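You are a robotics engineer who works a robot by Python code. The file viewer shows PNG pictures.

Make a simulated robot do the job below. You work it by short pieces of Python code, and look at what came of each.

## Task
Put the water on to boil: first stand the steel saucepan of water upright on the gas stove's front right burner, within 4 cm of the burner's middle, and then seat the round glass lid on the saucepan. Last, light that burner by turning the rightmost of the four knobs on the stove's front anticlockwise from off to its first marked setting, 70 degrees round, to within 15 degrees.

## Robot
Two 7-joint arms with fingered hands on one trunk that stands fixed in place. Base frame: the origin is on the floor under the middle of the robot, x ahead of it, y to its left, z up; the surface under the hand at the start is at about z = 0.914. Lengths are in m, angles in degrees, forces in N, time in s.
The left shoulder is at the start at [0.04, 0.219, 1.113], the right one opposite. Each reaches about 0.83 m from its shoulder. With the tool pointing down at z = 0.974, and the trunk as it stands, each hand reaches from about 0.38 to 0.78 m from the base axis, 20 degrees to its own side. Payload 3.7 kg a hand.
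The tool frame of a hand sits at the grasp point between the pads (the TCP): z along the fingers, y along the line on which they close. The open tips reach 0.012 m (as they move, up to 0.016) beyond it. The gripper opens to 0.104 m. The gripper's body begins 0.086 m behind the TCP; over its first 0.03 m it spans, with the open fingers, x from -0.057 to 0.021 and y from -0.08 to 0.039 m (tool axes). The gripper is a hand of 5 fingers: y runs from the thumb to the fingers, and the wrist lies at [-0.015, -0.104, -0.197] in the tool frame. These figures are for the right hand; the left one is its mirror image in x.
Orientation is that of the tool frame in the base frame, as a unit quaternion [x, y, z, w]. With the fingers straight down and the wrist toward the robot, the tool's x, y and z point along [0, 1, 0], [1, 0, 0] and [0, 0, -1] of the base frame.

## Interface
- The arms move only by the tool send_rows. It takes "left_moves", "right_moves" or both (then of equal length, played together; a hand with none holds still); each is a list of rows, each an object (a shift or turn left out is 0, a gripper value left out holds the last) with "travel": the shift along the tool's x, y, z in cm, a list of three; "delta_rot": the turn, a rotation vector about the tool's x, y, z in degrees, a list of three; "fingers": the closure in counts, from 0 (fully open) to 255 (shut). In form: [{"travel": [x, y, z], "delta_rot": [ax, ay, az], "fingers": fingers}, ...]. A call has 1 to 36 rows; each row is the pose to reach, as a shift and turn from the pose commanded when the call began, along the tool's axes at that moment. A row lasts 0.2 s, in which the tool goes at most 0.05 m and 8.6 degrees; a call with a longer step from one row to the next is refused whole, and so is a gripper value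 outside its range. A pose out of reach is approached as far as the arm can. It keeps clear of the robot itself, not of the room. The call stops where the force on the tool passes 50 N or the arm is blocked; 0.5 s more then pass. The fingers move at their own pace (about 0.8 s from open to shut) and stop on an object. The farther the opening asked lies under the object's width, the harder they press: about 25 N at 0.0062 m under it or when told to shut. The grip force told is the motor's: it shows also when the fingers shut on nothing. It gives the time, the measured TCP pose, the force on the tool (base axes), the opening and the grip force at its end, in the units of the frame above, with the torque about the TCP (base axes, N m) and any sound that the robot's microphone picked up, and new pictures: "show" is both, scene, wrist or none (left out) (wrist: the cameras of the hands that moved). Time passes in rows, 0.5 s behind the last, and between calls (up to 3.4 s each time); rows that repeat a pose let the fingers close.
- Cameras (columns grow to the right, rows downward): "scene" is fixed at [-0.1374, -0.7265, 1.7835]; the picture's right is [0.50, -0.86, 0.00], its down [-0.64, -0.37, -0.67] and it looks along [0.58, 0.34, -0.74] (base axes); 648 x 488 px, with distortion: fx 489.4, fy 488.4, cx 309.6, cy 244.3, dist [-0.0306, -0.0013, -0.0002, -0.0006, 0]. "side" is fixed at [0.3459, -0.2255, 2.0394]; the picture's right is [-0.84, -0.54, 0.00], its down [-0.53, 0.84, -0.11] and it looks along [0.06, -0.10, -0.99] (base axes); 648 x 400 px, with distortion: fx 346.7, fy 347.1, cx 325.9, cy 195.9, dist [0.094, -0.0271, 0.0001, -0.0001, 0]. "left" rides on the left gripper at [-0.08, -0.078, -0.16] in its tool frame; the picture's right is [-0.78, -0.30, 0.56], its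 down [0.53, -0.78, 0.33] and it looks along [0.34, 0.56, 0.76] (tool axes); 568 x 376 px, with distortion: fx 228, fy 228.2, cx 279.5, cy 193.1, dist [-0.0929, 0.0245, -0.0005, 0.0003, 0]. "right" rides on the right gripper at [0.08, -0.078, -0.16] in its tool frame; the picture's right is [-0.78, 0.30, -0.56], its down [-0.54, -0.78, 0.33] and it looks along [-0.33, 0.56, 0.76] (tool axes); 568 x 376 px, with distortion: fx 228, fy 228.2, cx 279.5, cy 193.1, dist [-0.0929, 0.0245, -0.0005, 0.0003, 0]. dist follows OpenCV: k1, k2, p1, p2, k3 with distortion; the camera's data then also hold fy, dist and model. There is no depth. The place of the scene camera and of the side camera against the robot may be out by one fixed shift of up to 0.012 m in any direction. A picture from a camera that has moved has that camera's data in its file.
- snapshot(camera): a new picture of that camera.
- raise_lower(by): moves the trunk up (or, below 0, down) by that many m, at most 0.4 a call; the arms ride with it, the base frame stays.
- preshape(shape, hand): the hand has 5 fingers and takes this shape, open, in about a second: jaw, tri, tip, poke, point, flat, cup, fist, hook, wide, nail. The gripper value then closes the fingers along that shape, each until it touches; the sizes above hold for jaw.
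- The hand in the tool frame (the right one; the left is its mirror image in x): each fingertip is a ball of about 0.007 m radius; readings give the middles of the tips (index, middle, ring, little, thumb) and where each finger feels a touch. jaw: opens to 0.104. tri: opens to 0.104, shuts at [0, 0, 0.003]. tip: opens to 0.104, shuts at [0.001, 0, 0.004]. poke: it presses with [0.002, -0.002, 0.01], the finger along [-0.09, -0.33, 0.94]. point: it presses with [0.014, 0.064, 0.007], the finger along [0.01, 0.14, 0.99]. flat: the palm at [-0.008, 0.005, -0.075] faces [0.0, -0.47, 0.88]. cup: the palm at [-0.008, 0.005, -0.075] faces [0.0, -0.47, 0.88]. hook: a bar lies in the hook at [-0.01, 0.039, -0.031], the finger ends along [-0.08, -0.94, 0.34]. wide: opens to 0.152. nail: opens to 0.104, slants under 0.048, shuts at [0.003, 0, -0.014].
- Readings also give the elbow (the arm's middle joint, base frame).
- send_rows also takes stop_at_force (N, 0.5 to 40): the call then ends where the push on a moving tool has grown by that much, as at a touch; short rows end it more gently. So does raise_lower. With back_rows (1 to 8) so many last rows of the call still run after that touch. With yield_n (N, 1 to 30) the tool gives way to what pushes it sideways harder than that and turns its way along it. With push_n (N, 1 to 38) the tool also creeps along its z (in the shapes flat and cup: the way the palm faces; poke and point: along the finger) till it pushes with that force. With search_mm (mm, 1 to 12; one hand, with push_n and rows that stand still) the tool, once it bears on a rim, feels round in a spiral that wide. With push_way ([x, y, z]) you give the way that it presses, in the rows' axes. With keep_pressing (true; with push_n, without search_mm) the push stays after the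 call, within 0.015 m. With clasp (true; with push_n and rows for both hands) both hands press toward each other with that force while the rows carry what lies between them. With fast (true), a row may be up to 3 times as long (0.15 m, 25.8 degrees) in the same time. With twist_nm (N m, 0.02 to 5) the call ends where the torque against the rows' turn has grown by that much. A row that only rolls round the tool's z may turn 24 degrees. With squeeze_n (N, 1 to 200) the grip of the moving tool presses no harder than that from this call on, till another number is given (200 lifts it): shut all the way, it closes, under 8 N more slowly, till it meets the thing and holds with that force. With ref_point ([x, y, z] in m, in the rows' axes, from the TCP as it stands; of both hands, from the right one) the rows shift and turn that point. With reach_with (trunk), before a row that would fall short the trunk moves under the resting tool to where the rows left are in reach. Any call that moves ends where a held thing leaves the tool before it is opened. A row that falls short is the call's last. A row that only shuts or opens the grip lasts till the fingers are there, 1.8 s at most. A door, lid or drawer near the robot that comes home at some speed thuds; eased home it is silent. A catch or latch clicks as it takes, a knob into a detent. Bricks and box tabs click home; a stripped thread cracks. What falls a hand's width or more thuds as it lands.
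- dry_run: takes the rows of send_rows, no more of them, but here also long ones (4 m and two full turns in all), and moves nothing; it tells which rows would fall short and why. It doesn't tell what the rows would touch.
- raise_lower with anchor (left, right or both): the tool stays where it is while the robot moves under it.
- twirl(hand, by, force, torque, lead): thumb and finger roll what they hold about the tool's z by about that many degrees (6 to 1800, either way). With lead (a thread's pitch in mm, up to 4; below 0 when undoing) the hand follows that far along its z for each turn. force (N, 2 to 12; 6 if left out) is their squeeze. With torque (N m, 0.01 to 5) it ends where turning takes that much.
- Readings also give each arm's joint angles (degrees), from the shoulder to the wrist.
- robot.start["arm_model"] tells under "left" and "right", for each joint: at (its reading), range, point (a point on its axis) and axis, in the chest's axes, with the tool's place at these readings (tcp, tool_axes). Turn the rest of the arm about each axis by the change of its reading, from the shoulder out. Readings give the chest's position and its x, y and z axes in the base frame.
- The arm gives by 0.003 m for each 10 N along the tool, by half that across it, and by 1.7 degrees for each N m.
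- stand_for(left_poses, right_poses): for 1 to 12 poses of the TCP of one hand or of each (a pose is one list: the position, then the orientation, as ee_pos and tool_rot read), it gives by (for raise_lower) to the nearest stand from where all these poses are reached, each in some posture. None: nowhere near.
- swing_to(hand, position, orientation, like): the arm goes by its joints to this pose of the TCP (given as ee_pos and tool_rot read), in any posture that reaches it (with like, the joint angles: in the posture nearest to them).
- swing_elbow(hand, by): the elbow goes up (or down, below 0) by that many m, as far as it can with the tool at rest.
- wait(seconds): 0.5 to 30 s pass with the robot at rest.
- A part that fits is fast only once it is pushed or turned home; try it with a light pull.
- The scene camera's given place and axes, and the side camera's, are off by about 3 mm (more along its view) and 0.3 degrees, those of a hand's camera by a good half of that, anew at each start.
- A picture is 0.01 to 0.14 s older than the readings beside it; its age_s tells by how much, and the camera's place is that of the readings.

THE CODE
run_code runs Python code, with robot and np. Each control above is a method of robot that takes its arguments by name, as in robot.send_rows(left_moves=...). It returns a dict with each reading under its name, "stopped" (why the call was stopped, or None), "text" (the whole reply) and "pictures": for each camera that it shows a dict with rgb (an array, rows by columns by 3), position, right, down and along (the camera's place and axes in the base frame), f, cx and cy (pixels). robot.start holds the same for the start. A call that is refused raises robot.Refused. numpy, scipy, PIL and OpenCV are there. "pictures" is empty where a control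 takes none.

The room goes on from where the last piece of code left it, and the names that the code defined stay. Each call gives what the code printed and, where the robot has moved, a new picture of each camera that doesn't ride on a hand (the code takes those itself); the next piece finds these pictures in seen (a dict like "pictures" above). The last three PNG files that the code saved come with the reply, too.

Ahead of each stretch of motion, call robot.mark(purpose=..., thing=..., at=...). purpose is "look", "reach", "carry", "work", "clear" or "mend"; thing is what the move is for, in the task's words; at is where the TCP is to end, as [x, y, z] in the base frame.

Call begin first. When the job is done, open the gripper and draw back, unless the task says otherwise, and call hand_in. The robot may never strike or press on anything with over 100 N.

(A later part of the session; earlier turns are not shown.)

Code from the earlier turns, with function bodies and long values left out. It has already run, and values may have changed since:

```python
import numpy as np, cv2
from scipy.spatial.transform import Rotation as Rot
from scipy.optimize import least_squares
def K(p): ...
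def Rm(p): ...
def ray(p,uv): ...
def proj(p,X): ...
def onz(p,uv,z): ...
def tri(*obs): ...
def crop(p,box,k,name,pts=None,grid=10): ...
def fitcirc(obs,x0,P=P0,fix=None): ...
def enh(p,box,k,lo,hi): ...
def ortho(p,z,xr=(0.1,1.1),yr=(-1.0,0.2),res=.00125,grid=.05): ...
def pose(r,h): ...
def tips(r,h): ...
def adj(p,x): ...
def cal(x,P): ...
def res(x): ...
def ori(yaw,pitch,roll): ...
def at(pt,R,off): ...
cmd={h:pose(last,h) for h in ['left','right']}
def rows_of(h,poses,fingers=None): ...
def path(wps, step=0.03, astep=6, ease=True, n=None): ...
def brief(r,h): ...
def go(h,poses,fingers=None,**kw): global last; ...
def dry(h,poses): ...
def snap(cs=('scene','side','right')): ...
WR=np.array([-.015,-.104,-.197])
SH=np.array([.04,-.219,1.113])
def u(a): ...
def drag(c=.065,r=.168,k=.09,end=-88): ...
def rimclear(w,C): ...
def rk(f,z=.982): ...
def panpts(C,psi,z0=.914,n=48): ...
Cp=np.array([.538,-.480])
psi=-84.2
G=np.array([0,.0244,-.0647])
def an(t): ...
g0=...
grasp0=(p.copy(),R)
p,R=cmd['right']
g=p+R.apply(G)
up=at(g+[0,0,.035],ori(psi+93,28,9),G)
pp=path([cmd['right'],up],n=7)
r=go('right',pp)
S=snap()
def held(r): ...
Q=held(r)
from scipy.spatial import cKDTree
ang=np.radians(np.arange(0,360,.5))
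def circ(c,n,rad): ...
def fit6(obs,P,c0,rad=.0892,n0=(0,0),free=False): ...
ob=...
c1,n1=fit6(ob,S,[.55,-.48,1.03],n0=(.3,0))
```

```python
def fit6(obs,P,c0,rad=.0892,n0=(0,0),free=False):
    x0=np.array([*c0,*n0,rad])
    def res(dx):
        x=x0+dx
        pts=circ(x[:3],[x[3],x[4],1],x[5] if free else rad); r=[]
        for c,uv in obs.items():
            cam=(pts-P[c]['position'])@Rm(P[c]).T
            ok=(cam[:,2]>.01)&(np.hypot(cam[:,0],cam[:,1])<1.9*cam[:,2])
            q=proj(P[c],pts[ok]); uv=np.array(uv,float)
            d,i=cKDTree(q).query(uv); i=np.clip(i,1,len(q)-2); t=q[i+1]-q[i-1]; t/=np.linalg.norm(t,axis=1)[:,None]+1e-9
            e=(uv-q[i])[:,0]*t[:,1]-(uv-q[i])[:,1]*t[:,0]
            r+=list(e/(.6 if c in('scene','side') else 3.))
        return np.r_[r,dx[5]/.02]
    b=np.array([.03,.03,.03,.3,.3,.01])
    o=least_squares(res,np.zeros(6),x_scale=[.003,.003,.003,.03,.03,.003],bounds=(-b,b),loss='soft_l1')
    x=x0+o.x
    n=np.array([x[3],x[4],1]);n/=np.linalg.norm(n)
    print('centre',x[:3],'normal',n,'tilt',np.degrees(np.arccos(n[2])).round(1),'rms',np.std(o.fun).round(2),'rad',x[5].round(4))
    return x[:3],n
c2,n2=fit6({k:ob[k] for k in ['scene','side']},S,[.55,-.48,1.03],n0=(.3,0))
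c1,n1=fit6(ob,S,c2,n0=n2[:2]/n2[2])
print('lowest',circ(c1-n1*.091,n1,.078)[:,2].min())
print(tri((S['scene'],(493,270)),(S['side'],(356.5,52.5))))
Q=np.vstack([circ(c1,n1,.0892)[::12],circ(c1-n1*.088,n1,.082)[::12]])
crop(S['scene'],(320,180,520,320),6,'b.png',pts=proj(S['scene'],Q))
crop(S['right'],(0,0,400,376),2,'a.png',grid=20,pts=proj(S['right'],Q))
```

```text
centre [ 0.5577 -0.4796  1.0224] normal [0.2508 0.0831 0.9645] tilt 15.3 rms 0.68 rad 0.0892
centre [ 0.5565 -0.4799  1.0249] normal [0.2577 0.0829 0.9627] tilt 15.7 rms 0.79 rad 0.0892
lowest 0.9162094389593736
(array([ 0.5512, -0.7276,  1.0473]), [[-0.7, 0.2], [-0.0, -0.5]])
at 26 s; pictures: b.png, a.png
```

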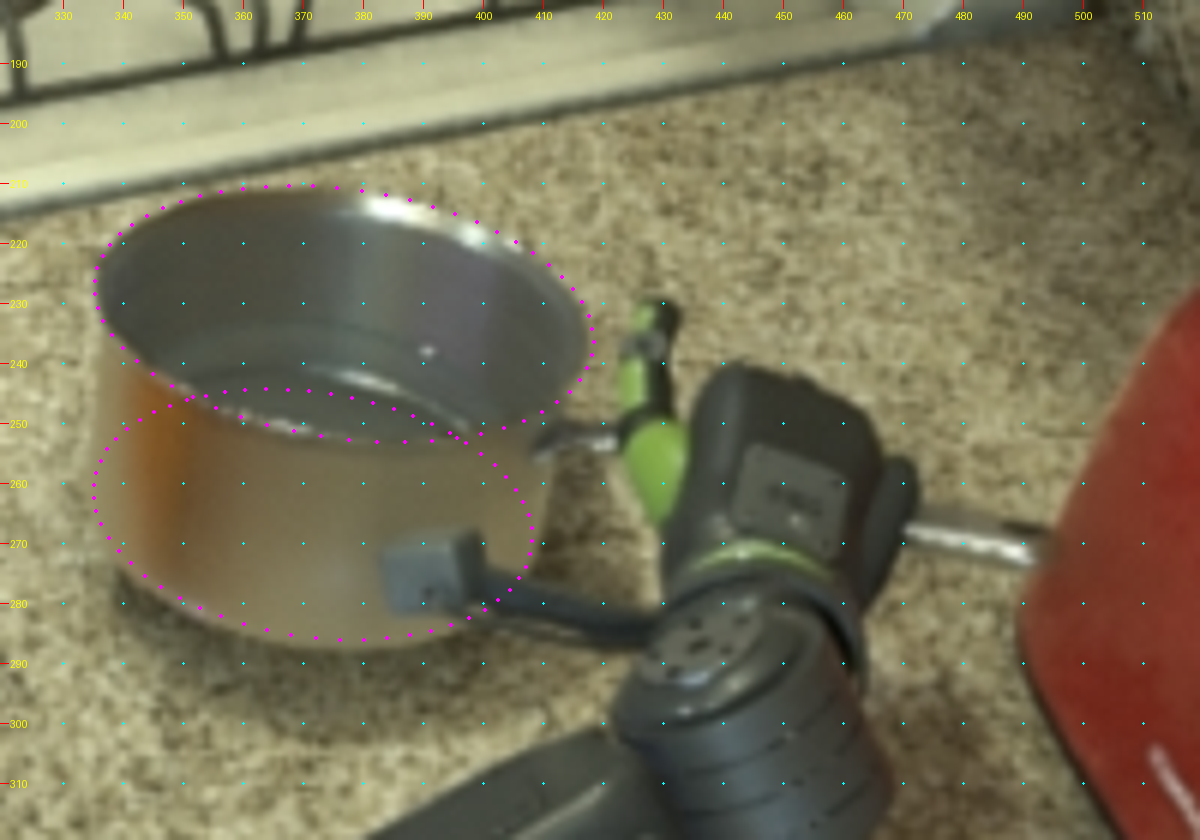

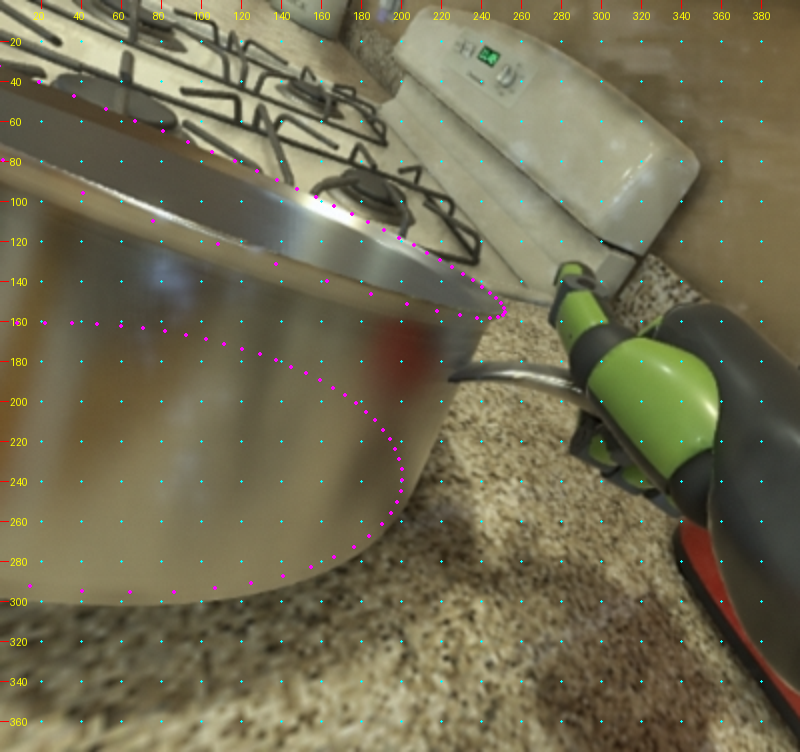

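```python
def align(a,b):
    ax=np.cross(a,b); s_=np.linalg.norm(ax); return Rot.from_rotvec(ax/s_*np.arctan2(s_,np.dot(a,b)))
H=np.array([0,.008,-.06])
pm,Rm_=pose(r,'right')
cT=Rm_.inv().apply(c1-pm); nT=Rm_.inv().apply(n1)
p,R=cmd['right']
Rf=align(n1,[0,0,1])
w=at(p+R.apply(H)+[0.005,0.015,.03],Rf*R,H)
print('pan rim centre then',w[0]+w[1].apply(cT), 'wrist',w[0]+w[1].apply(WR))
pp=path([cmd['right'],w],n=9)
r=go('right',pp)
print(' tips',[an(t) for t in r['right_fingertips']]); print(' touch',[an(t) if t else None for t in r.get('right_touch',[])])
S=snap()
def panQ(r):
    p,R=pose(r,'right'); c=p+R.apply(cT); n=R.apply(nT); print('predicted',c,n)
    return np.vstack([circ(c,n,.0892)[::12],circ(c-n*.088,n,.082)[::12]])
Q=panQ(r)
crop(S['scene'],(310,160,510,300),6,'b.png',pts=proj(S['scene'],Q))
crop(S['side'],(260,35,390,165),7,'c.png',pts=proj(S['side'],Q))
crop(S['right'],(0,0,400,376),3,'a.png',grid=20,pts=proj(S['right'],Q))
```

```text
pan rim centre then [ 0.5618 -0.466   1.0714] wrist [ 0.3843 -0.6686  1.0827]
time_s: 28.8
right_ee_pos: [0.5843, -0.5972, 1.0151]
right_tool_rot: [0.612, 0.692, 0.345, 0.165]
right_contact_force: [-0.8, -0.6, -8.8]
right_wrist_torque: [-0.97, -0.31, -0.02]
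right_finger_gap: 0.0012
right_grasp_force: 25.1
right_shape: hook
right_fingertips: [[0.0065, -0.0083, -0.0618], [-0.0103, -0.0068, -0.0584], [-0.0267, -0.008, -0.0641], [-0.0446, 0.0005, -0.0603], [0.0385, 0.0526, -0.0443]]
right_touch: [[0.0073, -0.0038, -0.0575], [-0.009, -0.0042, -0.0608], [-0.0262, -0.0032, -0.0659], [-0.0429, 0.0042, -0.0633], -]
right_joint angles: [39.9, 55.8, 11.7, 54.7, 96.3, -58.7, -46.9]
right_elbow: [0.1685, -0.4825, 0.9919]
right joints allow a turn about the tool's z of: [150.0, -20.0]
trunk travel left (down, up): [-0.35, 0.122]
chest position: [0.0027, -0.0031, 1.1117]
 tips [array([ 0.0065, -0.0055,  0.0179]), array([-0.0103, -0.0026,  0.0202]), array([-0.0267, -0.0063,  0.0157]), array([-0.0446,  0.0029,  0.0151]), array([0.0385, 0.0563, 0.0046])]
 touch [array([0.0073, 0.0005, 0.0195]), array([-0.009 , -0.0014,  0.0168]), array([-0.0262, -0.0029,  0.0119]), array([-0.0429,  0.0048,  0.0107]), None]
predicted [ 0.5604 -0.4648  1.07  ] [ 0.003  -0.0069  1.    ]
at 29 s; pictures: scene, side, b.png, c.png, a.png
```

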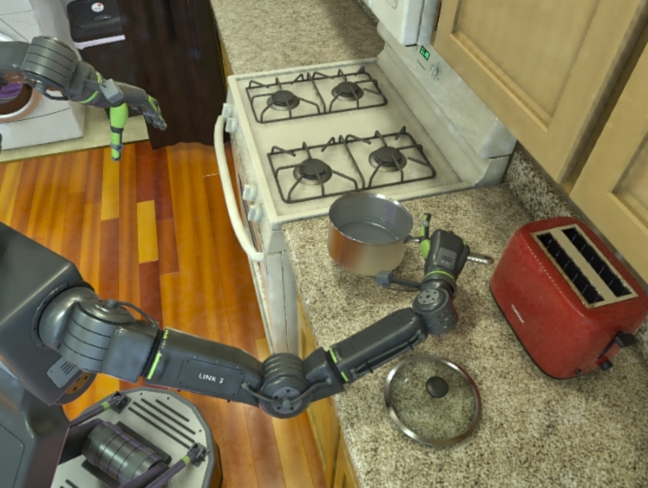

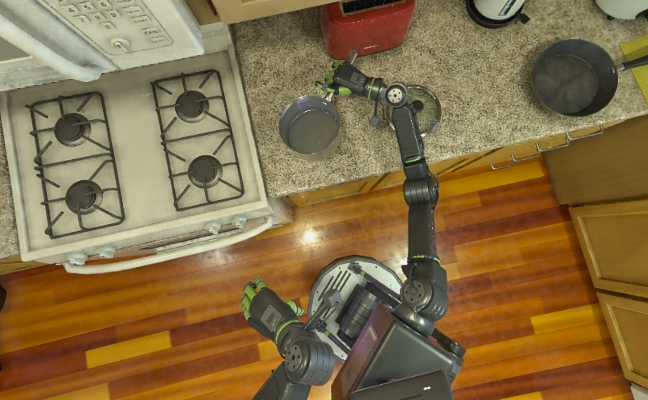

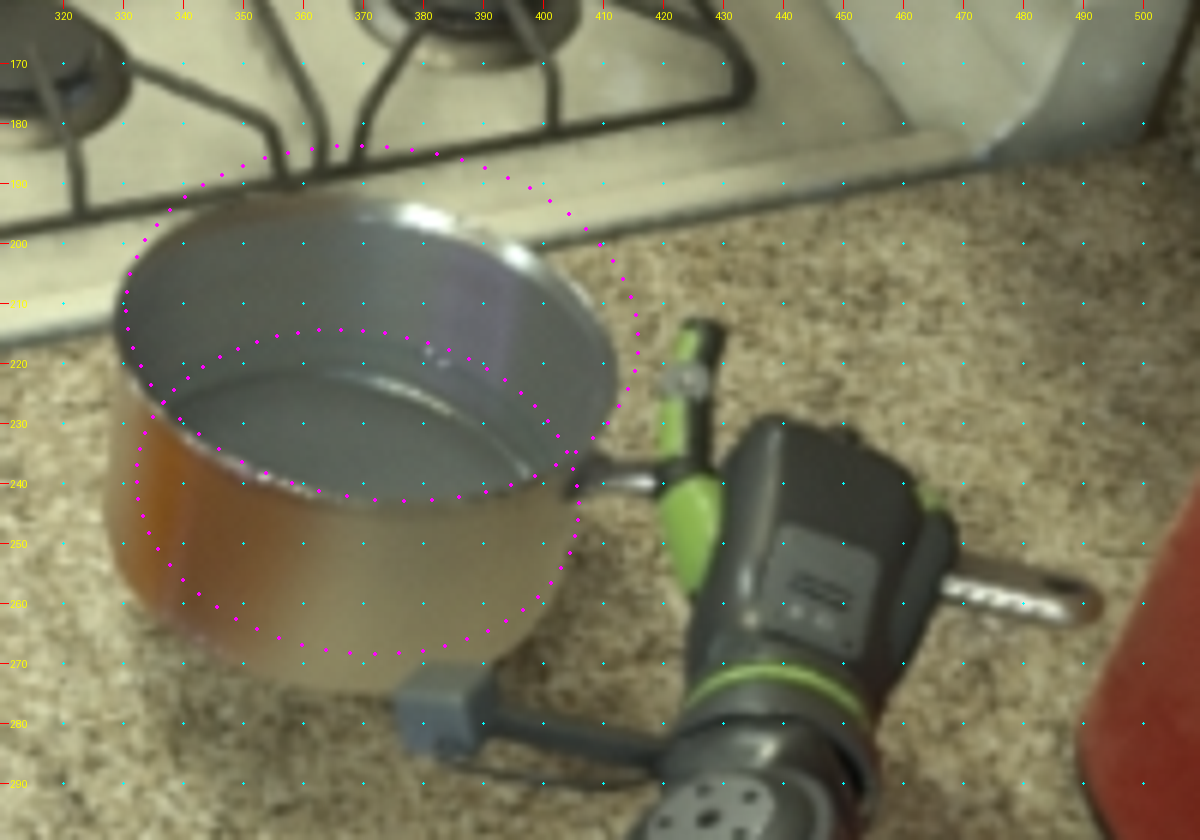

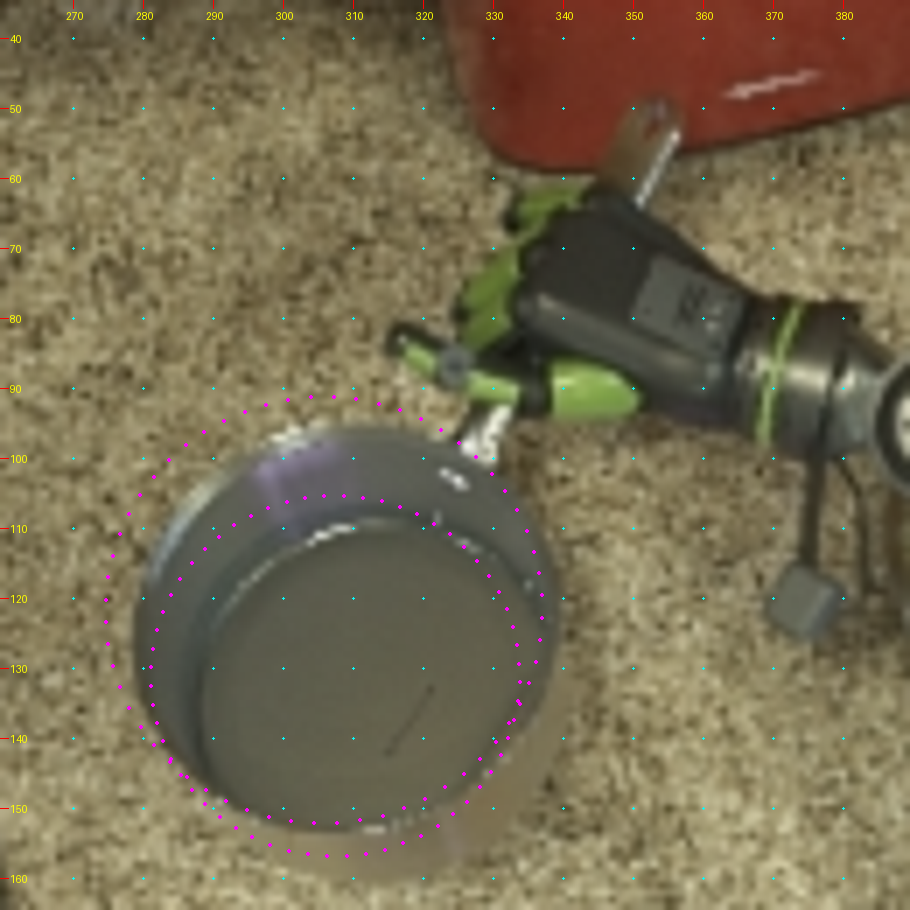

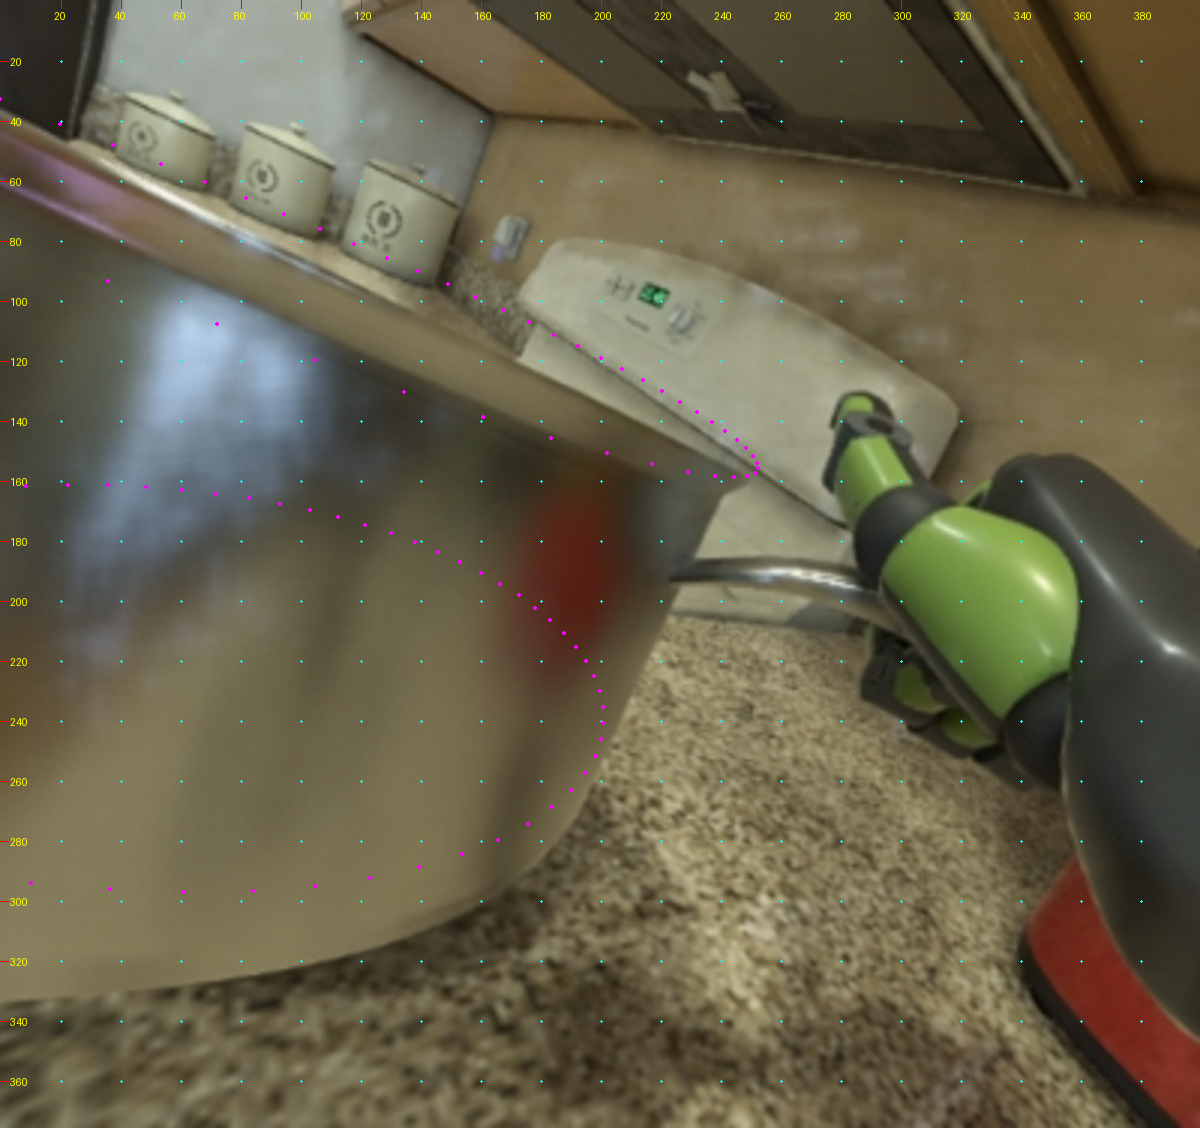

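```python
ob={'scene':[(328.3,213),(331,204),(340,196),(352,192),(366,191.7),(382,193.7),(396,200),(407,209),(412.3,221),(409,232),(401,239),(390,243.5),(375,244.7),(360,242),(346,236),(334,226)],
'side':[(278.3,128),(280.5,115),(287,104.5),(298,97),(311,95.3),(323,98.5),(333,106.5),(339,120),(337.5,133),(332,143),(322,150.5),(308,153.5),(294,150.5),(283,141)]}
c1,n1=fit6(ob,S,[.555,-.465,1.06],n0=(.12,0))
print('lowest',circ(c1-n1*.091,n1,.078)[:,2].min())
hole,e=tri((S['scene'],(486.5,257.5)),(S['side'],(353,51))); print(hole,e)
pm,Rm_=pose(r,'right')
cT=Rm_.inv().apply(c1-pm); nT=Rm_.inv().apply(n1)
p,R=cmd['right']; off=p-pm; print('off',off,np.degrees((R*Rm_.inv()).as_rotvec()))
Rl=align(n1,[0,0,1])*R
psi_now=np.degrees(np.arctan2(*(Rl*Rm_.inv()).apply(hole-c1)[[1,0]])); print(psi_now)
B=np.array([.786,-.1875])
def panpose(xy,zbot,psi_):
    Rr=Rot.from_euler('z',psi_-psi_now,degrees=True)*Rl
    return at(np.array([*xy,zbot+.091])+off,Rr,cT)
for ps in (-105,-115,-125,-134):
    w=panpose(B,.94,ps); wr=w[0]+w[1].apply(WR); print(ps,w[0],wr,np.linalg.norm(wr-SH).round(3),'cam',w[0]+w[1].apply([.08,-.078,-.16]))
    dry('right',[w])
```

```text
centre [ 0.5514 -0.4637  1.064 ] normal [ 0.1316 -0.0181  0.9911] tilt 7.6 rms 0.55 rad 0.0892
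lowest 0.9634692159385299
[ 0.5548 -0.71    1.0726] [[1.0, -0.4], [-0.0, 0.7]]
off [ 0.0015 -0.0013  0.0016] [-0.0902  0.0292  0.0495]
-89.50575966815913
-105 [ 0.7891 -0.3287  0.9911] [ 0.5698 -0.3396  1.0312] 0.549 cam [ 0.6193 -0.2474  1.0423]
every row is in reach
right fingertips at the last pose, as now bent (base frame): [[0.736, -0.323, 1.023], [0.738, -0.34, 1.02], [0.733, -0.357, 1.02], [0.74, -0.376, 1.021], [0.789, -0.299, 1.064]]
-115 [ 0.7648 -0.3269  0.9911] [ 0.5469 -0.2995  1.0312] 0.52 cam [ 0.6116 -0.2173  1.0423]
every row is in reach
right fingertips at the last pose, as now bent (base frame): [[0.713, -0.312, 1.023], [0.712, -0.329, 1.02], [0.704, -0.345, 1.02], [0.708, -0.364, 1.021], [0.77, -0.298, 1.064]]
-125 [ 0.7412 -0.3208  0.9911] [ 0.5313 -0.2561  1.0312] 0.499 cam [ 0.6094 -0.1864  1.0423]
every row is in reach
right fingertips at the last pose, as now bent (base frame): [[0.693, -0.297, 1.023], [0.689, -0.314, 1.02], [0.678, -0.328, 1.019], [0.679, -0.348, 1.02], [0.751, -0.293, 1.064]]
-134 [ 0.7211 -0.312   0.9911] [ 0.524  -0.2152  1.0312] 0.491 cam [ 0.6119 -0.1585  1.0423]
every row is in reach
right fingertips at the last pose, as now bent (base frame): [[0.677, -0.281, 1.023], [0.671, -0.297, 1.02], [0.658, -0.309, 1.019], [0.655, -0.329, 1.02], [0.735, -0.286, 1.064]]
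at 29 s; pictures: scene, side
```

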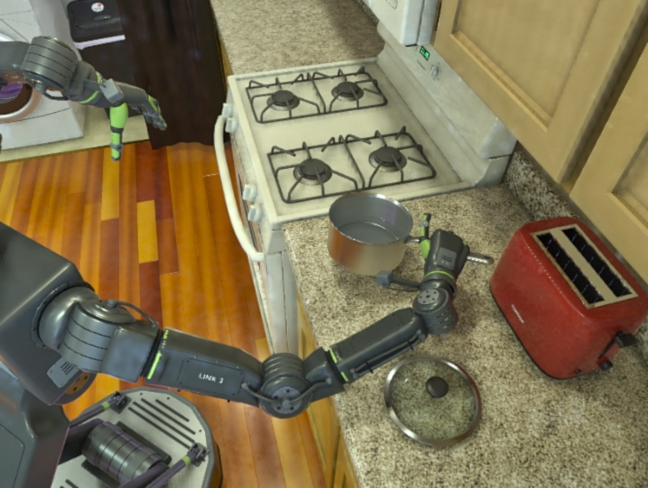

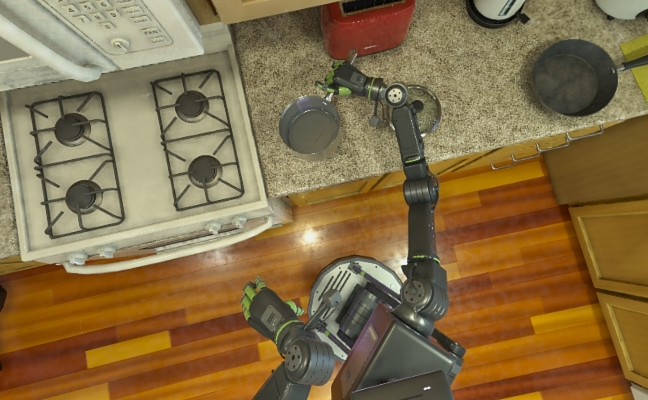

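```python
Bt=np.array([.781,-.188])
w=[cmd['right'],panpose([.61,-.39],.99,-97),panpose([.70,-.275],.995,-110),panpose(Bt,.968,-120)]
pp=path(w,step=.021,astep=4)
print(len(pp)); 
robot.mark(purpose='carry',thing='steel saucepan',at=panpose(Bt,.94,-120)[0].round(3).tolist())
r=go('right',pp)
print(' tips',[an(t) for t in r['right_fingertips']]); print(' touch',[an(t) if t else None for t in r.get('right_touch',[])])
S=snap(('scene','side','right','left'))
Q=panQ(r)
crop(S['scene'],(260,85,420,225),7,'b.png',pts=proj(S['scene'],Q))
crop(S['side'],(150,120,280,220),8,'c.png',pts=proj(S['side'],Q))
crop(S['left'],(270,10,450,150),6,'a.png',grid=10,pts=proj(S['left'],Q))
```

```text
18
time_s: 33.0
right_ee_pos: [0.7472, -0.3227, 1.0179]
right_tool_rot: [0.744, 0.505, 0.309, 0.309]
right_contact_force: [-0.4, -0.5, -7.6]
right_wrist_torque: [-0.95, 0.15, -0.05]
right_finger_gap: 0.0008
right_grasp_force: 24.8
right_shape: hook
right_fingertips: [[0.0064, -0.008, -0.0631], [-0.0102, -0.008, -0.0604], [-0.0271, -0.0083, -0.0658], [-0.0445, -0.0006, -0.0613], [0.0394, 0.0517, -0.0441]]
right_touch: [[0.0067, -0.0051, -0.0587], [-0.0102, -0.0048, -0.0628], [-0.0261, -0.0052, -0.0675], [-0.0432, 0.0019, -0.0628], -]
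right_joint angles: [45.8, 11.7, -4.5, 79.6, -17.8, -40.7, 34.0]
right_elbow: [0.2777, -0.2804, 0.9112]
right joints allow a turn about the tool's z of: [120.0, -60.0]
trunk travel left (down, up): [-0.35, 0.122]
chest position: [0.004, -0.0015, 1.1102]
 tips [array([ 0.0064, -0.0058,  0.0166]), array([-0.0102, -0.0046,  0.019 ]), array([-0.0271, -0.0074,  0.0143]), array([-0.0445,  0.0015,  0.0147]), array([0.0394, 0.0556, 0.0052])]
 touch [array([ 0.0067, -0.0012,  0.0191]), array([-0.0102, -0.0029,  0.0153]), array([-0.0261, -0.0055,  0.0114]), array([-0.0432,  0.003 ,  0.0122]), None]
predicted [ 0.7815 -0.187   1.0594] [-0.0029  0.0023  1.    ]
at 33 s; pictures: scene, side, b.png, c.png, a.png
```

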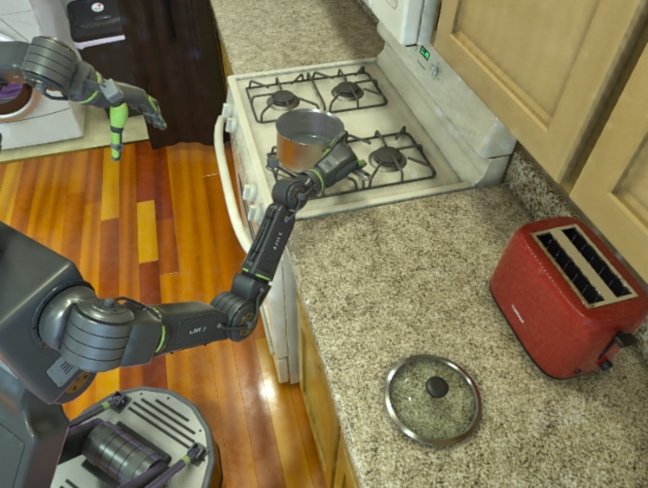

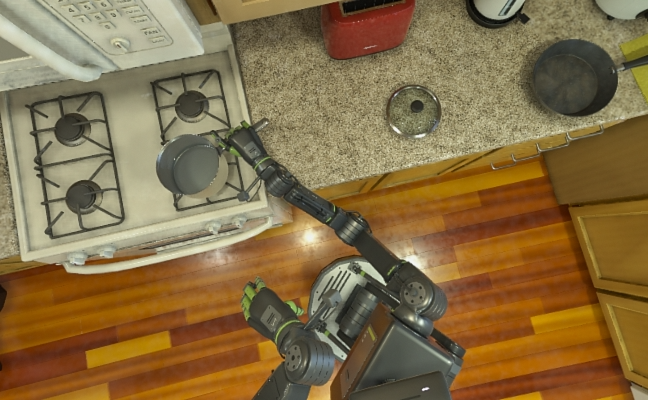

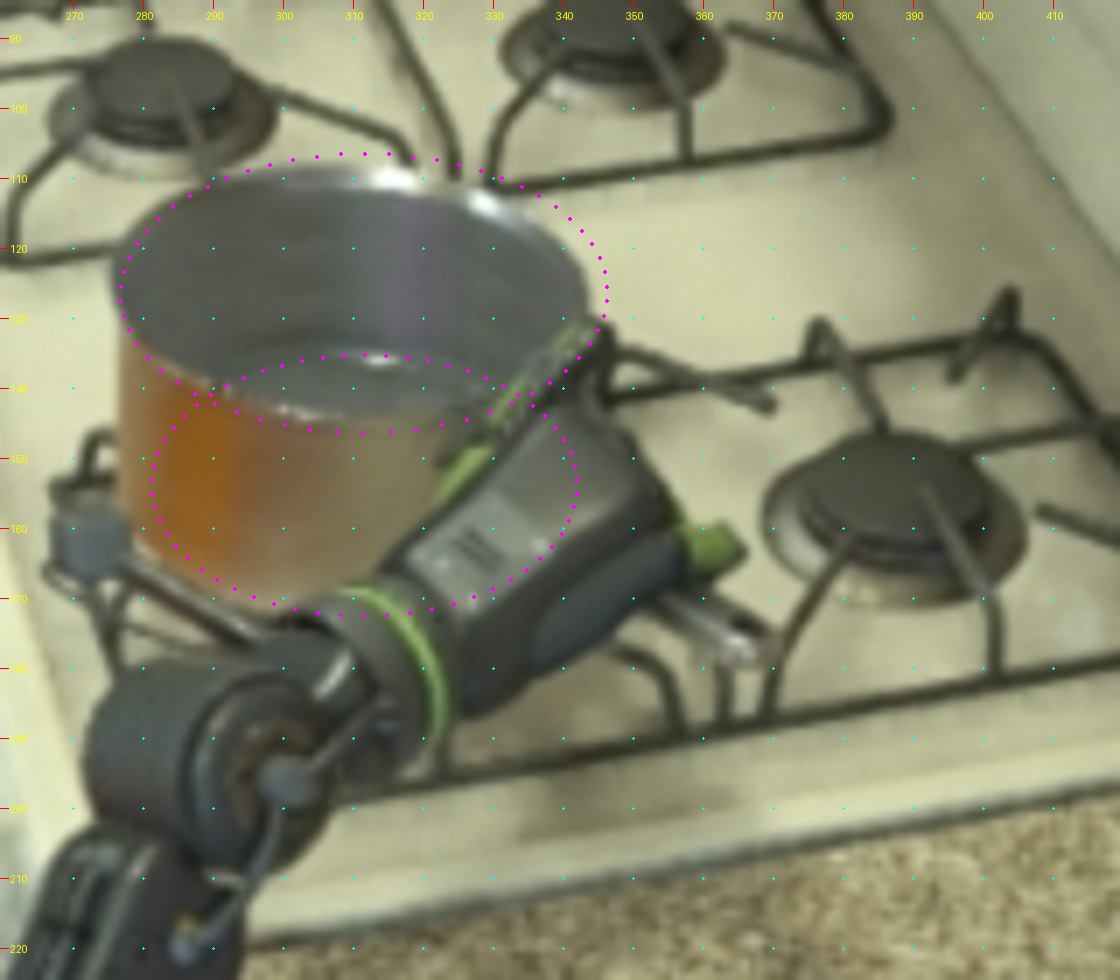

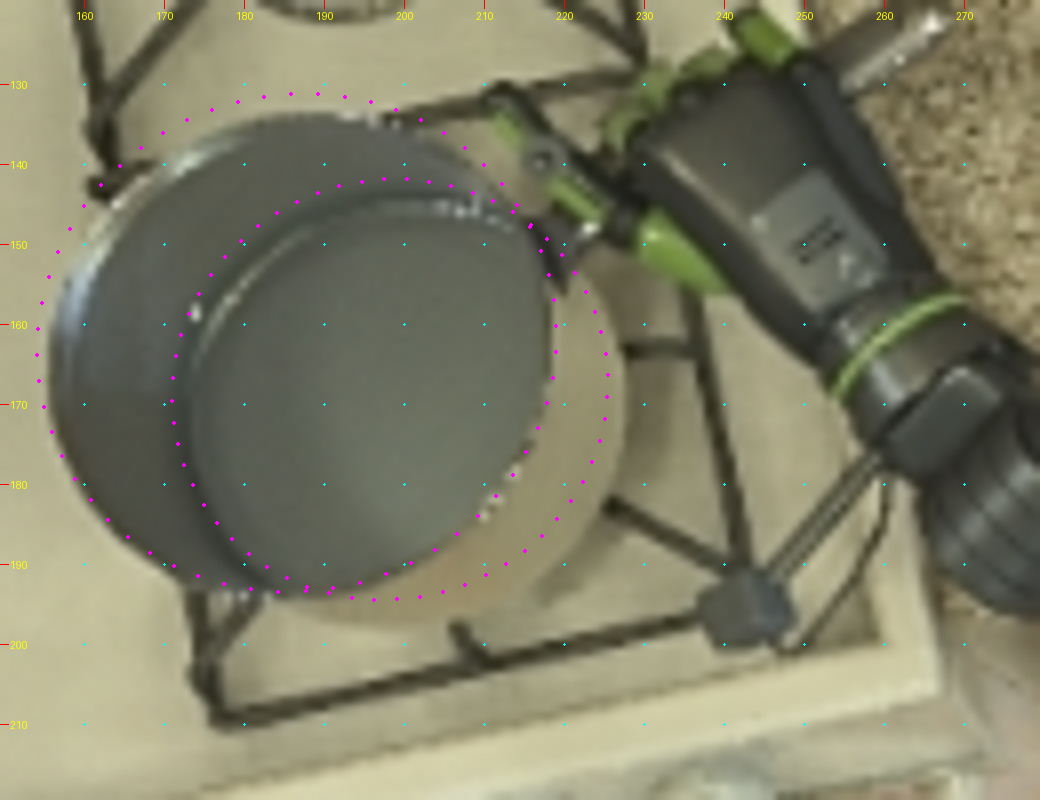

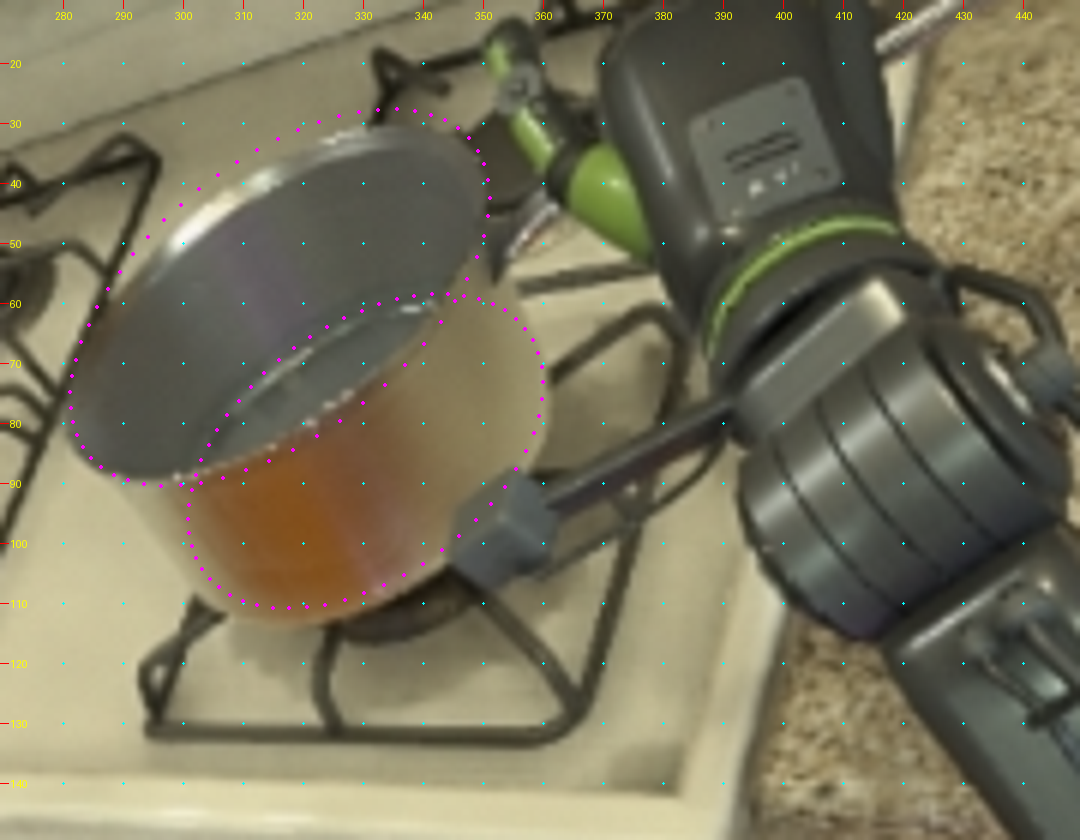

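```python
ob={'scene':[(275.3,123),(278,117),(287,111),(298,108.2),(310,107.7),(322,109.3),(333,113.5),(341,121),(343.8,128),(327,143.5),(315,144.8),(302,144),(290,140.5),(280,134)],
'side':[(155.3,167),(157.5,155),(163,145),(172,138),(186,133.3),(198,134.5),(209,141),(218.5,160),(217.5,171),(212,182),(203,189.5),(190,194),(176,193),(165,187),(158,178)],
'left':[(280.5,78),(283,68),(290,57),(299,47.5),(312,38),(325,32),(337,30),(346,33),(350.5,42),(348,53),(340,64.5),(330,73.5),(318,82),(305,88.3),(293,90),(284,86)]}
c2,n2=fit6({k:ob[k] for k in ['scene','side']},S,[.78,-.187,1.056],n0=(.04,0))
c1,n1=fit6(ob,S,c2,n0=n2[:2]/n2[2])
print('bottom centre',c1-.091*n1,'lowest',circ(c1-n1*.091,n1,.078)[:,2].min())
```

```text
centre [ 0.7777 -0.1844  1.061 ] normal [ 0.0713 -0.0322  0.9969] tilt 4.5 rms 0.46 rad 0.0892
centre [ 0.7777 -0.1844  1.061 ] normal [ 0.071  -0.0315  0.997 ] tilt 4.5 rms 0.39 rad 0.0892
bottom centre [ 0.7712 -0.1815  0.9703] lowest 0.9642387701927404
at 33 s; pictures: none, as the robot has not moved
```

```python
pm,Rm_=pose(r,'right')
cT=Rm_.inv().apply(c1-pm); nT=Rm_.inv().apply(n1)
p,R=cmd['right']; off=p-pm
Rl=Rot.from_rotvec(align(n1,[0,0,1]).as_rotvec()*1.1)*R
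w1=at(np.array([.783,-.188,.951+.091])+off,Rl,cT); w2=at(np.array([.783,-.188,.932+.091])+off,Rl,cT)
r=go('right',path([cmd['right'],w1],n=5))
r=go('right',path([w1,w2],n=7,ease=False),stop_at_force=5)
print(' tips',[an(t) for t in r['right_fingertips']]); print(' touch',[an(t) if t else None for t in r.get('right_touch',[])])
S=snap(('scene','side','right','left'))
Q=panQ(r)
crop(S['scene'],(260,95,420,235),7,'b.png',pts=proj(S['scene'],Q))
crop(S['side'],(150,120,280,220),8,'c.png',pts=proj(S['side'],Q))
crop(S['left'],(270,10,450,150),6,'a.png',grid=10,pts=proj(S['left'],Q))
```

```text
time_s: 35.0
right_ee_pos: [0.7554, -0.3292, 1.0023]
right_tool_rot: [0.726, 0.498, 0.33, 0.34]
right_contact_force: [-0.4, -0.1, -8.3]
right_wrist_torque: [-1.02, 0.12, -0.03]
right_finger_gap: 0.0007
right_grasp_force: 25.0
right_shape: hook
right_fingertips: [[0.0068, -0.0093, -0.0632], [-0.0102, -0.008, -0.0604], [-0.0271, -0.0084, -0.0658], [-0.0445, -0.0006, -0.0613], [0.0394, 0.0517, -0.0441]]
right_touch: [[0.0062, -0.0052, -0.0597], [-0.0096, -0.0046, -0.0627], [-0.0266, -0.0046, -0.0675], [-0.0432, 0.0021, -0.0629], -]
right_joint angles: [43.6, 12.6, -5.3, 76.0, -25.3, -31.4, 42.3]
right_elbow: [0.269, -0.2858, 0.9032]
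right joints allow a turn about the tool's z of: [130.0, -50.0]
trunk travel left (down, up): [-0.35, 0.122]
chest position: [0.0035, -0.0013, 1.113]
time_s: 37.2
right_ee_pos: [0.7549, -0.3284, 0.9874]
right_tool_rot: [0.728, 0.496, 0.334, 0.336]
right_contact_force: [1.1, 0.2, -7.3]
right_wrist_torque: [-0.89, 0.03, -0.06]
right_finger_gap: 0.0007
right_grasp_force: 24.9
right_shape: hook
right_fingertips: [[0.0062, -0.0074, -0.0634], [-0.0102, -0.0084, -0.0624], [-0.0269, -0.0088, -0.0673], [-0.0438, -0.0017, -0.0611], [0.0394, 0.0517, -0.0441]]
right_touch: [[0.0071, -0.0042, -0.0606], [-0.0104, -0.0046, -0.0643], [-0.0258, -0.004, -0.067], [-0.0428, 0.0005, -0.064], -]
right_joint angles: [42.4, 13.6, -7.0, 75.2, -27.9, -30.5, 47.8]
right_elbow: [0.2621, -0.2918, 0.8976]
right joints allow a turn about the tool's z of: [130.0, -50.0]
trunk travel left (down, up): [-0.349, 0.122]
chest position: [0.0031, -0.0013, 1.1126]
stopped in row 7 (right hand): the force on the tool changed by as much as was asked; the commanded pose now lies on the row's line, as far along as the tool got
 tips [array([ 0.0062, -0.0055,  0.016 ]), array([-0.0102, -0.0059,  0.0174]), array([-0.0269, -0.0085,  0.0133]), array([-0.0438,  0.0006,  0.0154]), array([0.0394, 0.0556, 0.0052])]
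 touch [array([ 0.0071, -0.0013,  0.017 ]), array([-0.0104, -0.0034,  0.0139]), array([-0.0258, -0.0042,  0.0113]), array([-0.0428,  0.0012,  0.0118]), None]
predicted [ 0.7817 -0.1892  1.0301] [-0.0088 -0.0122  0.9999]
at 37 s; pictures: scene, side, b.png, c.png, a.png
```

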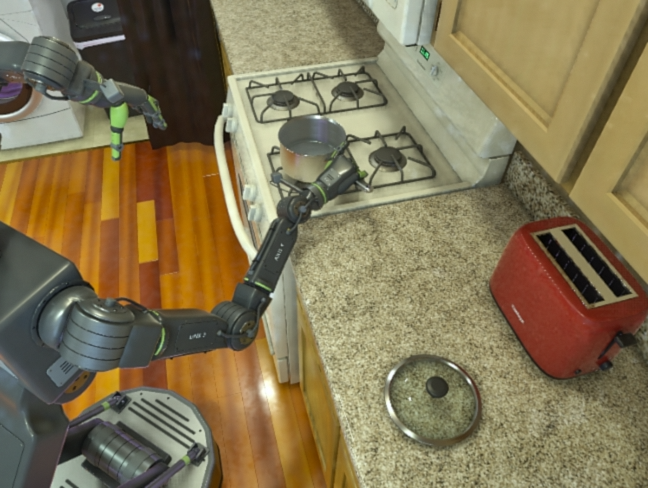

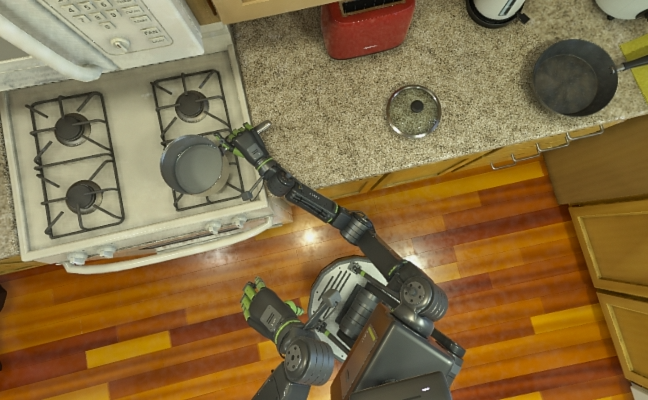

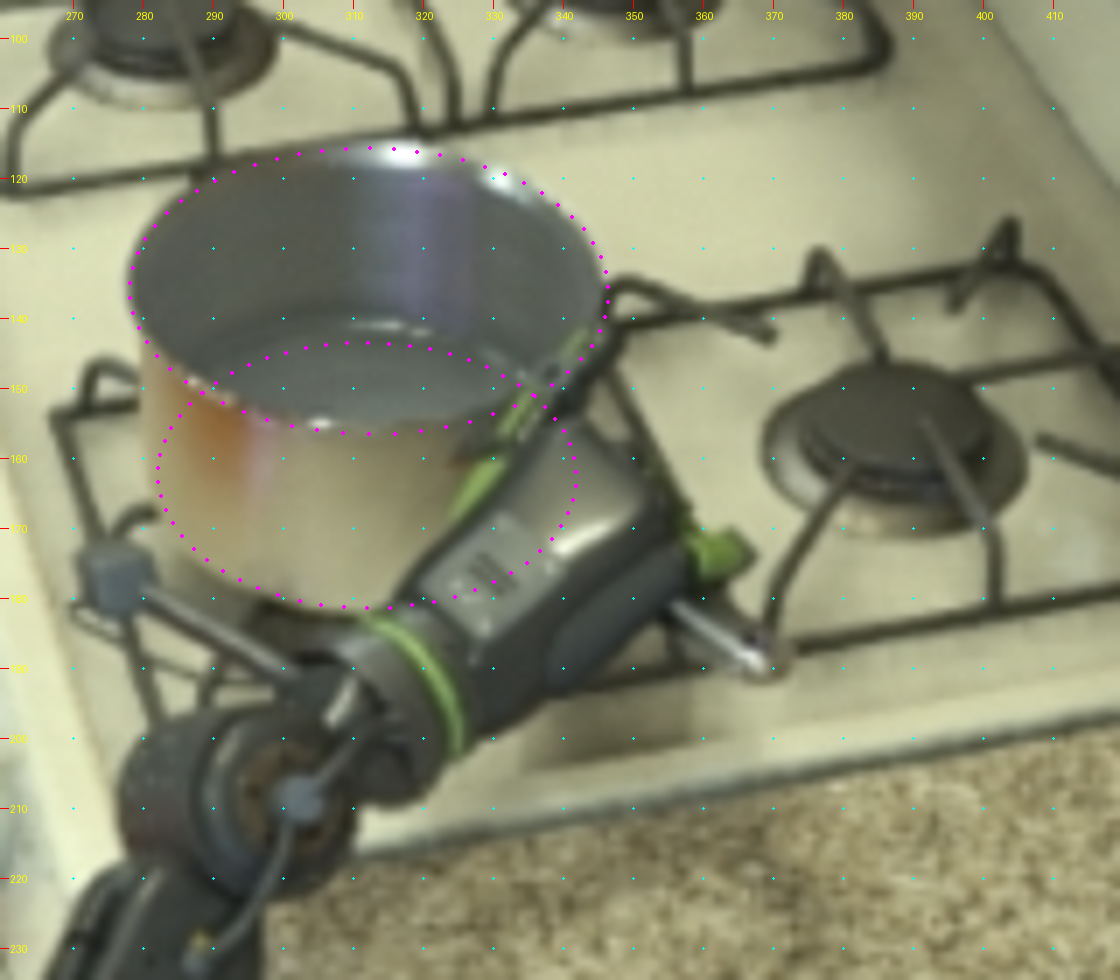

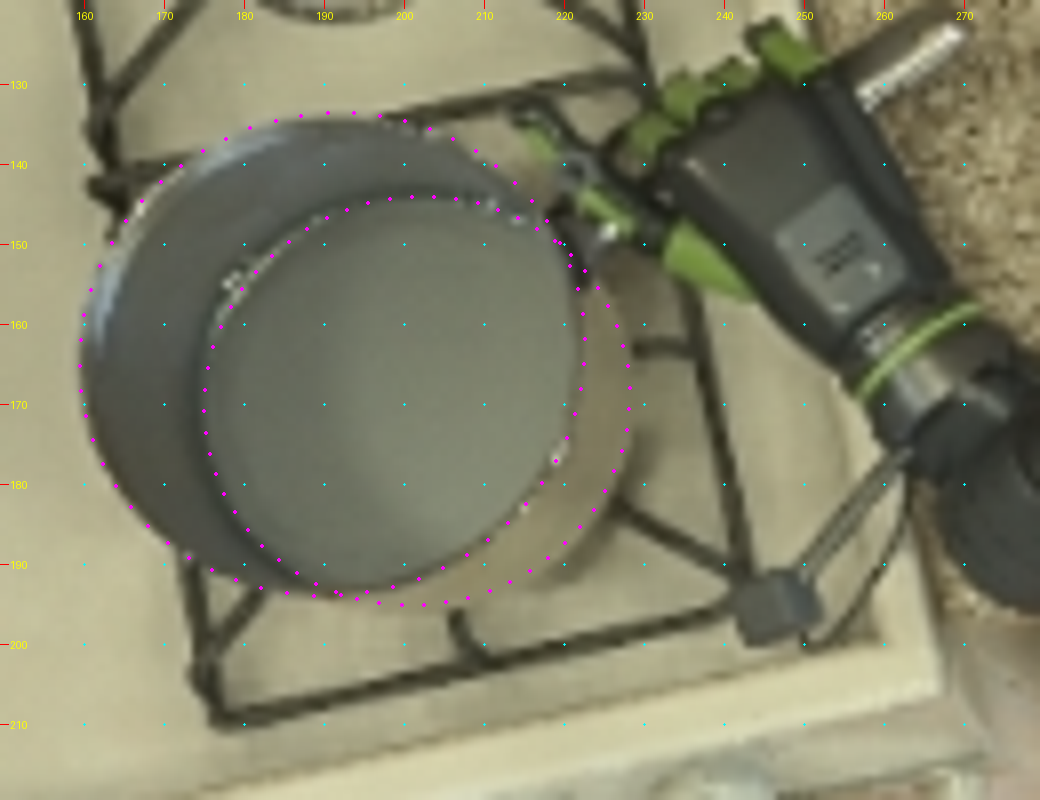

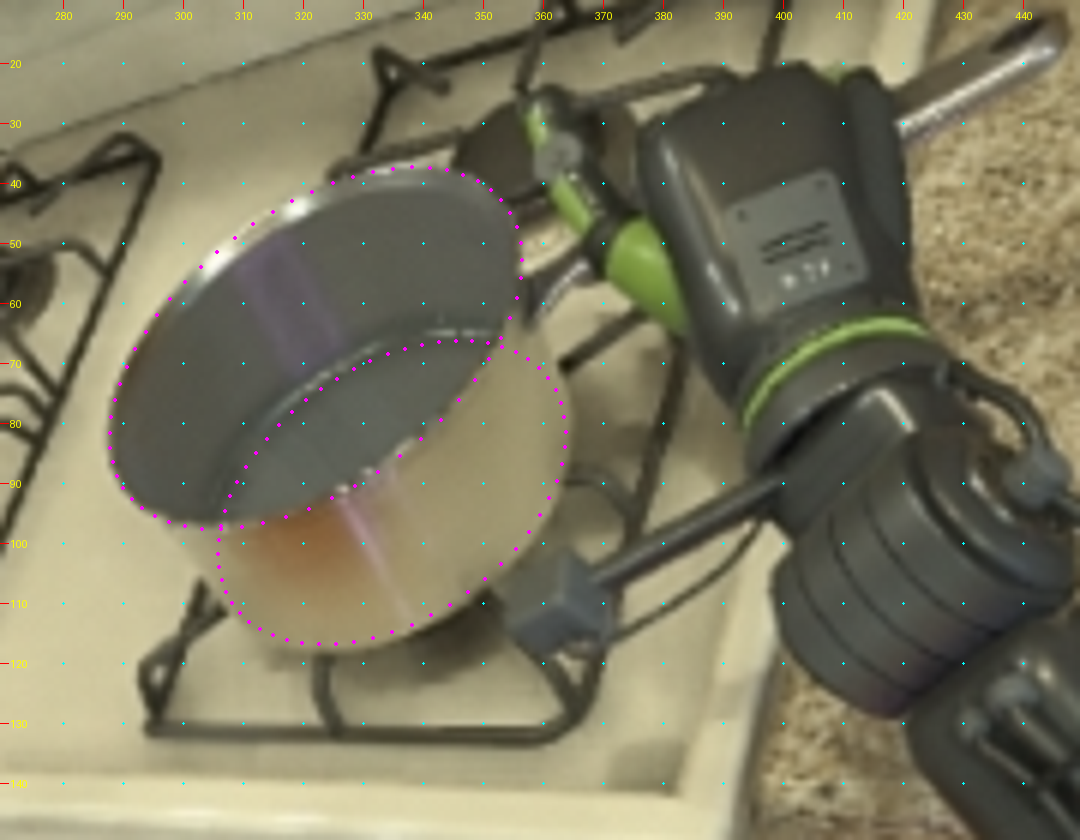

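```python
p,R=pose(r,'right')
pp=[(p+[0,0,-d],R) for d in (.002,.004,.005)]
r=go('right',pp)
if r['right_contact_force'][2]>-4.5:
    robot.mark(purpose='clear',thing='steel saucepan',at=(p+[0,0,.08]).round(3).tolist())
    r=go('right',[cmd['right']],fingers=0)
    print(' tips',[an(t) for t in r['right_fingertips']]); print(' touch',[an(t) if t else None for t in r.get('right_touch',[])])
S=snap(('scene','side','right','left'))
crop(S['scene'],(260,95,420,235),7,'b.png',pts=proj(S['scene'],Q))
crop(S['side'],(150,110,280,220),8,'c.png',pts=proj(S['side'],Q))
crop(S['left'],(270,0,450,150),6,'a.png',grid=10,pts=proj(S['left'],Q))
```

```text
time_s: 38.1
right_ee_pos: [0.7539, -0.3284, 0.9859]
right_tool_rot: [0.731, 0.492, 0.333, 0.336]
right_contact_force: [-2.0, -2.4, 0.4]
right_wrist_torque: [-0.52, 0.11, 0.07]
right_finger_gap: 0.0007
right_grasp_force: 25.4
right_shape: hook
right_fingertips: [[0.0071, -0.008, -0.0632], [-0.0102, -0.0084, -0.0624], [-0.0269, -0.0088, -0.0673], [-0.0438, -0.0017, -0.0611], [0.0394, 0.0517, -0.0441]]
right_touch: [[0.0076, -0.0041, -0.0606], [-0.0098, -0.0052, -0.0637], [-0.0263, -0.0054, -0.0681], [-0.0427, 0.0018, -0.0635], [0.0261, 0.0003, -0.0619]]
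right_joint angles: [42.4, 13.1, -6.6, 74.7, -28.8, -30.4, 48.1]
right_elbow: [0.2647, -0.2876, 0.8989]
right joints allow a turn about the tool's z of: [130.0, -50.0]
trunk travel left (down, up): [-0.349, 0.122]
chest position: [0.002, -0.0016, 1.1114]
time_s: 39.6
right_ee_pos: [0.7541, -0.3271, 0.9878]
right_tool_rot: [0.729, 0.494, 0.334, 0.337]
right_contact_force: [-0.9, 0.5, 2.3]
right_mean force: [-0.4, -0.06, 1.46]
right_wrist_torque: [-0.13, 0.23, -0.07]
right_finger_gap: 0.0399
right_grasp_force: 0.0
right_shape: hook
right_fingertips: [[0.0077, 0.0323, -0.0174], [-0.0099, 0.037, -0.012], [-0.0277, 0.0297, -0.0164], [-0.0466, 0.0207, -0.0301], [0.0492, 0.048, -0.0416]]
right_joint angles: [42.6, 13.2, -6.8, 74.9, -28.7, -30.6, 47.9]
right_elbow: [0.2646, -0.2904, 0.8958]
right joints allow a turn about the tool's z of: [140.0, -50.0]
trunk travel left (down, up): [-0.35, 0.122]
chest position: [0.0031, -0.0005, 1.113]
 tips [array([0.0077, 0.0511, 0.0379]), array([-0.0099,  0.0578,  0.0404]), array([-0.0277,  0.0493,  0.04  ]), array([-0.0466,  0.0349,  0.0321]), array([0.0492, 0.0535, 0.0092])]
 touch []
at 40 s; pictures: scene, side, b.png, c.png, a.png
```

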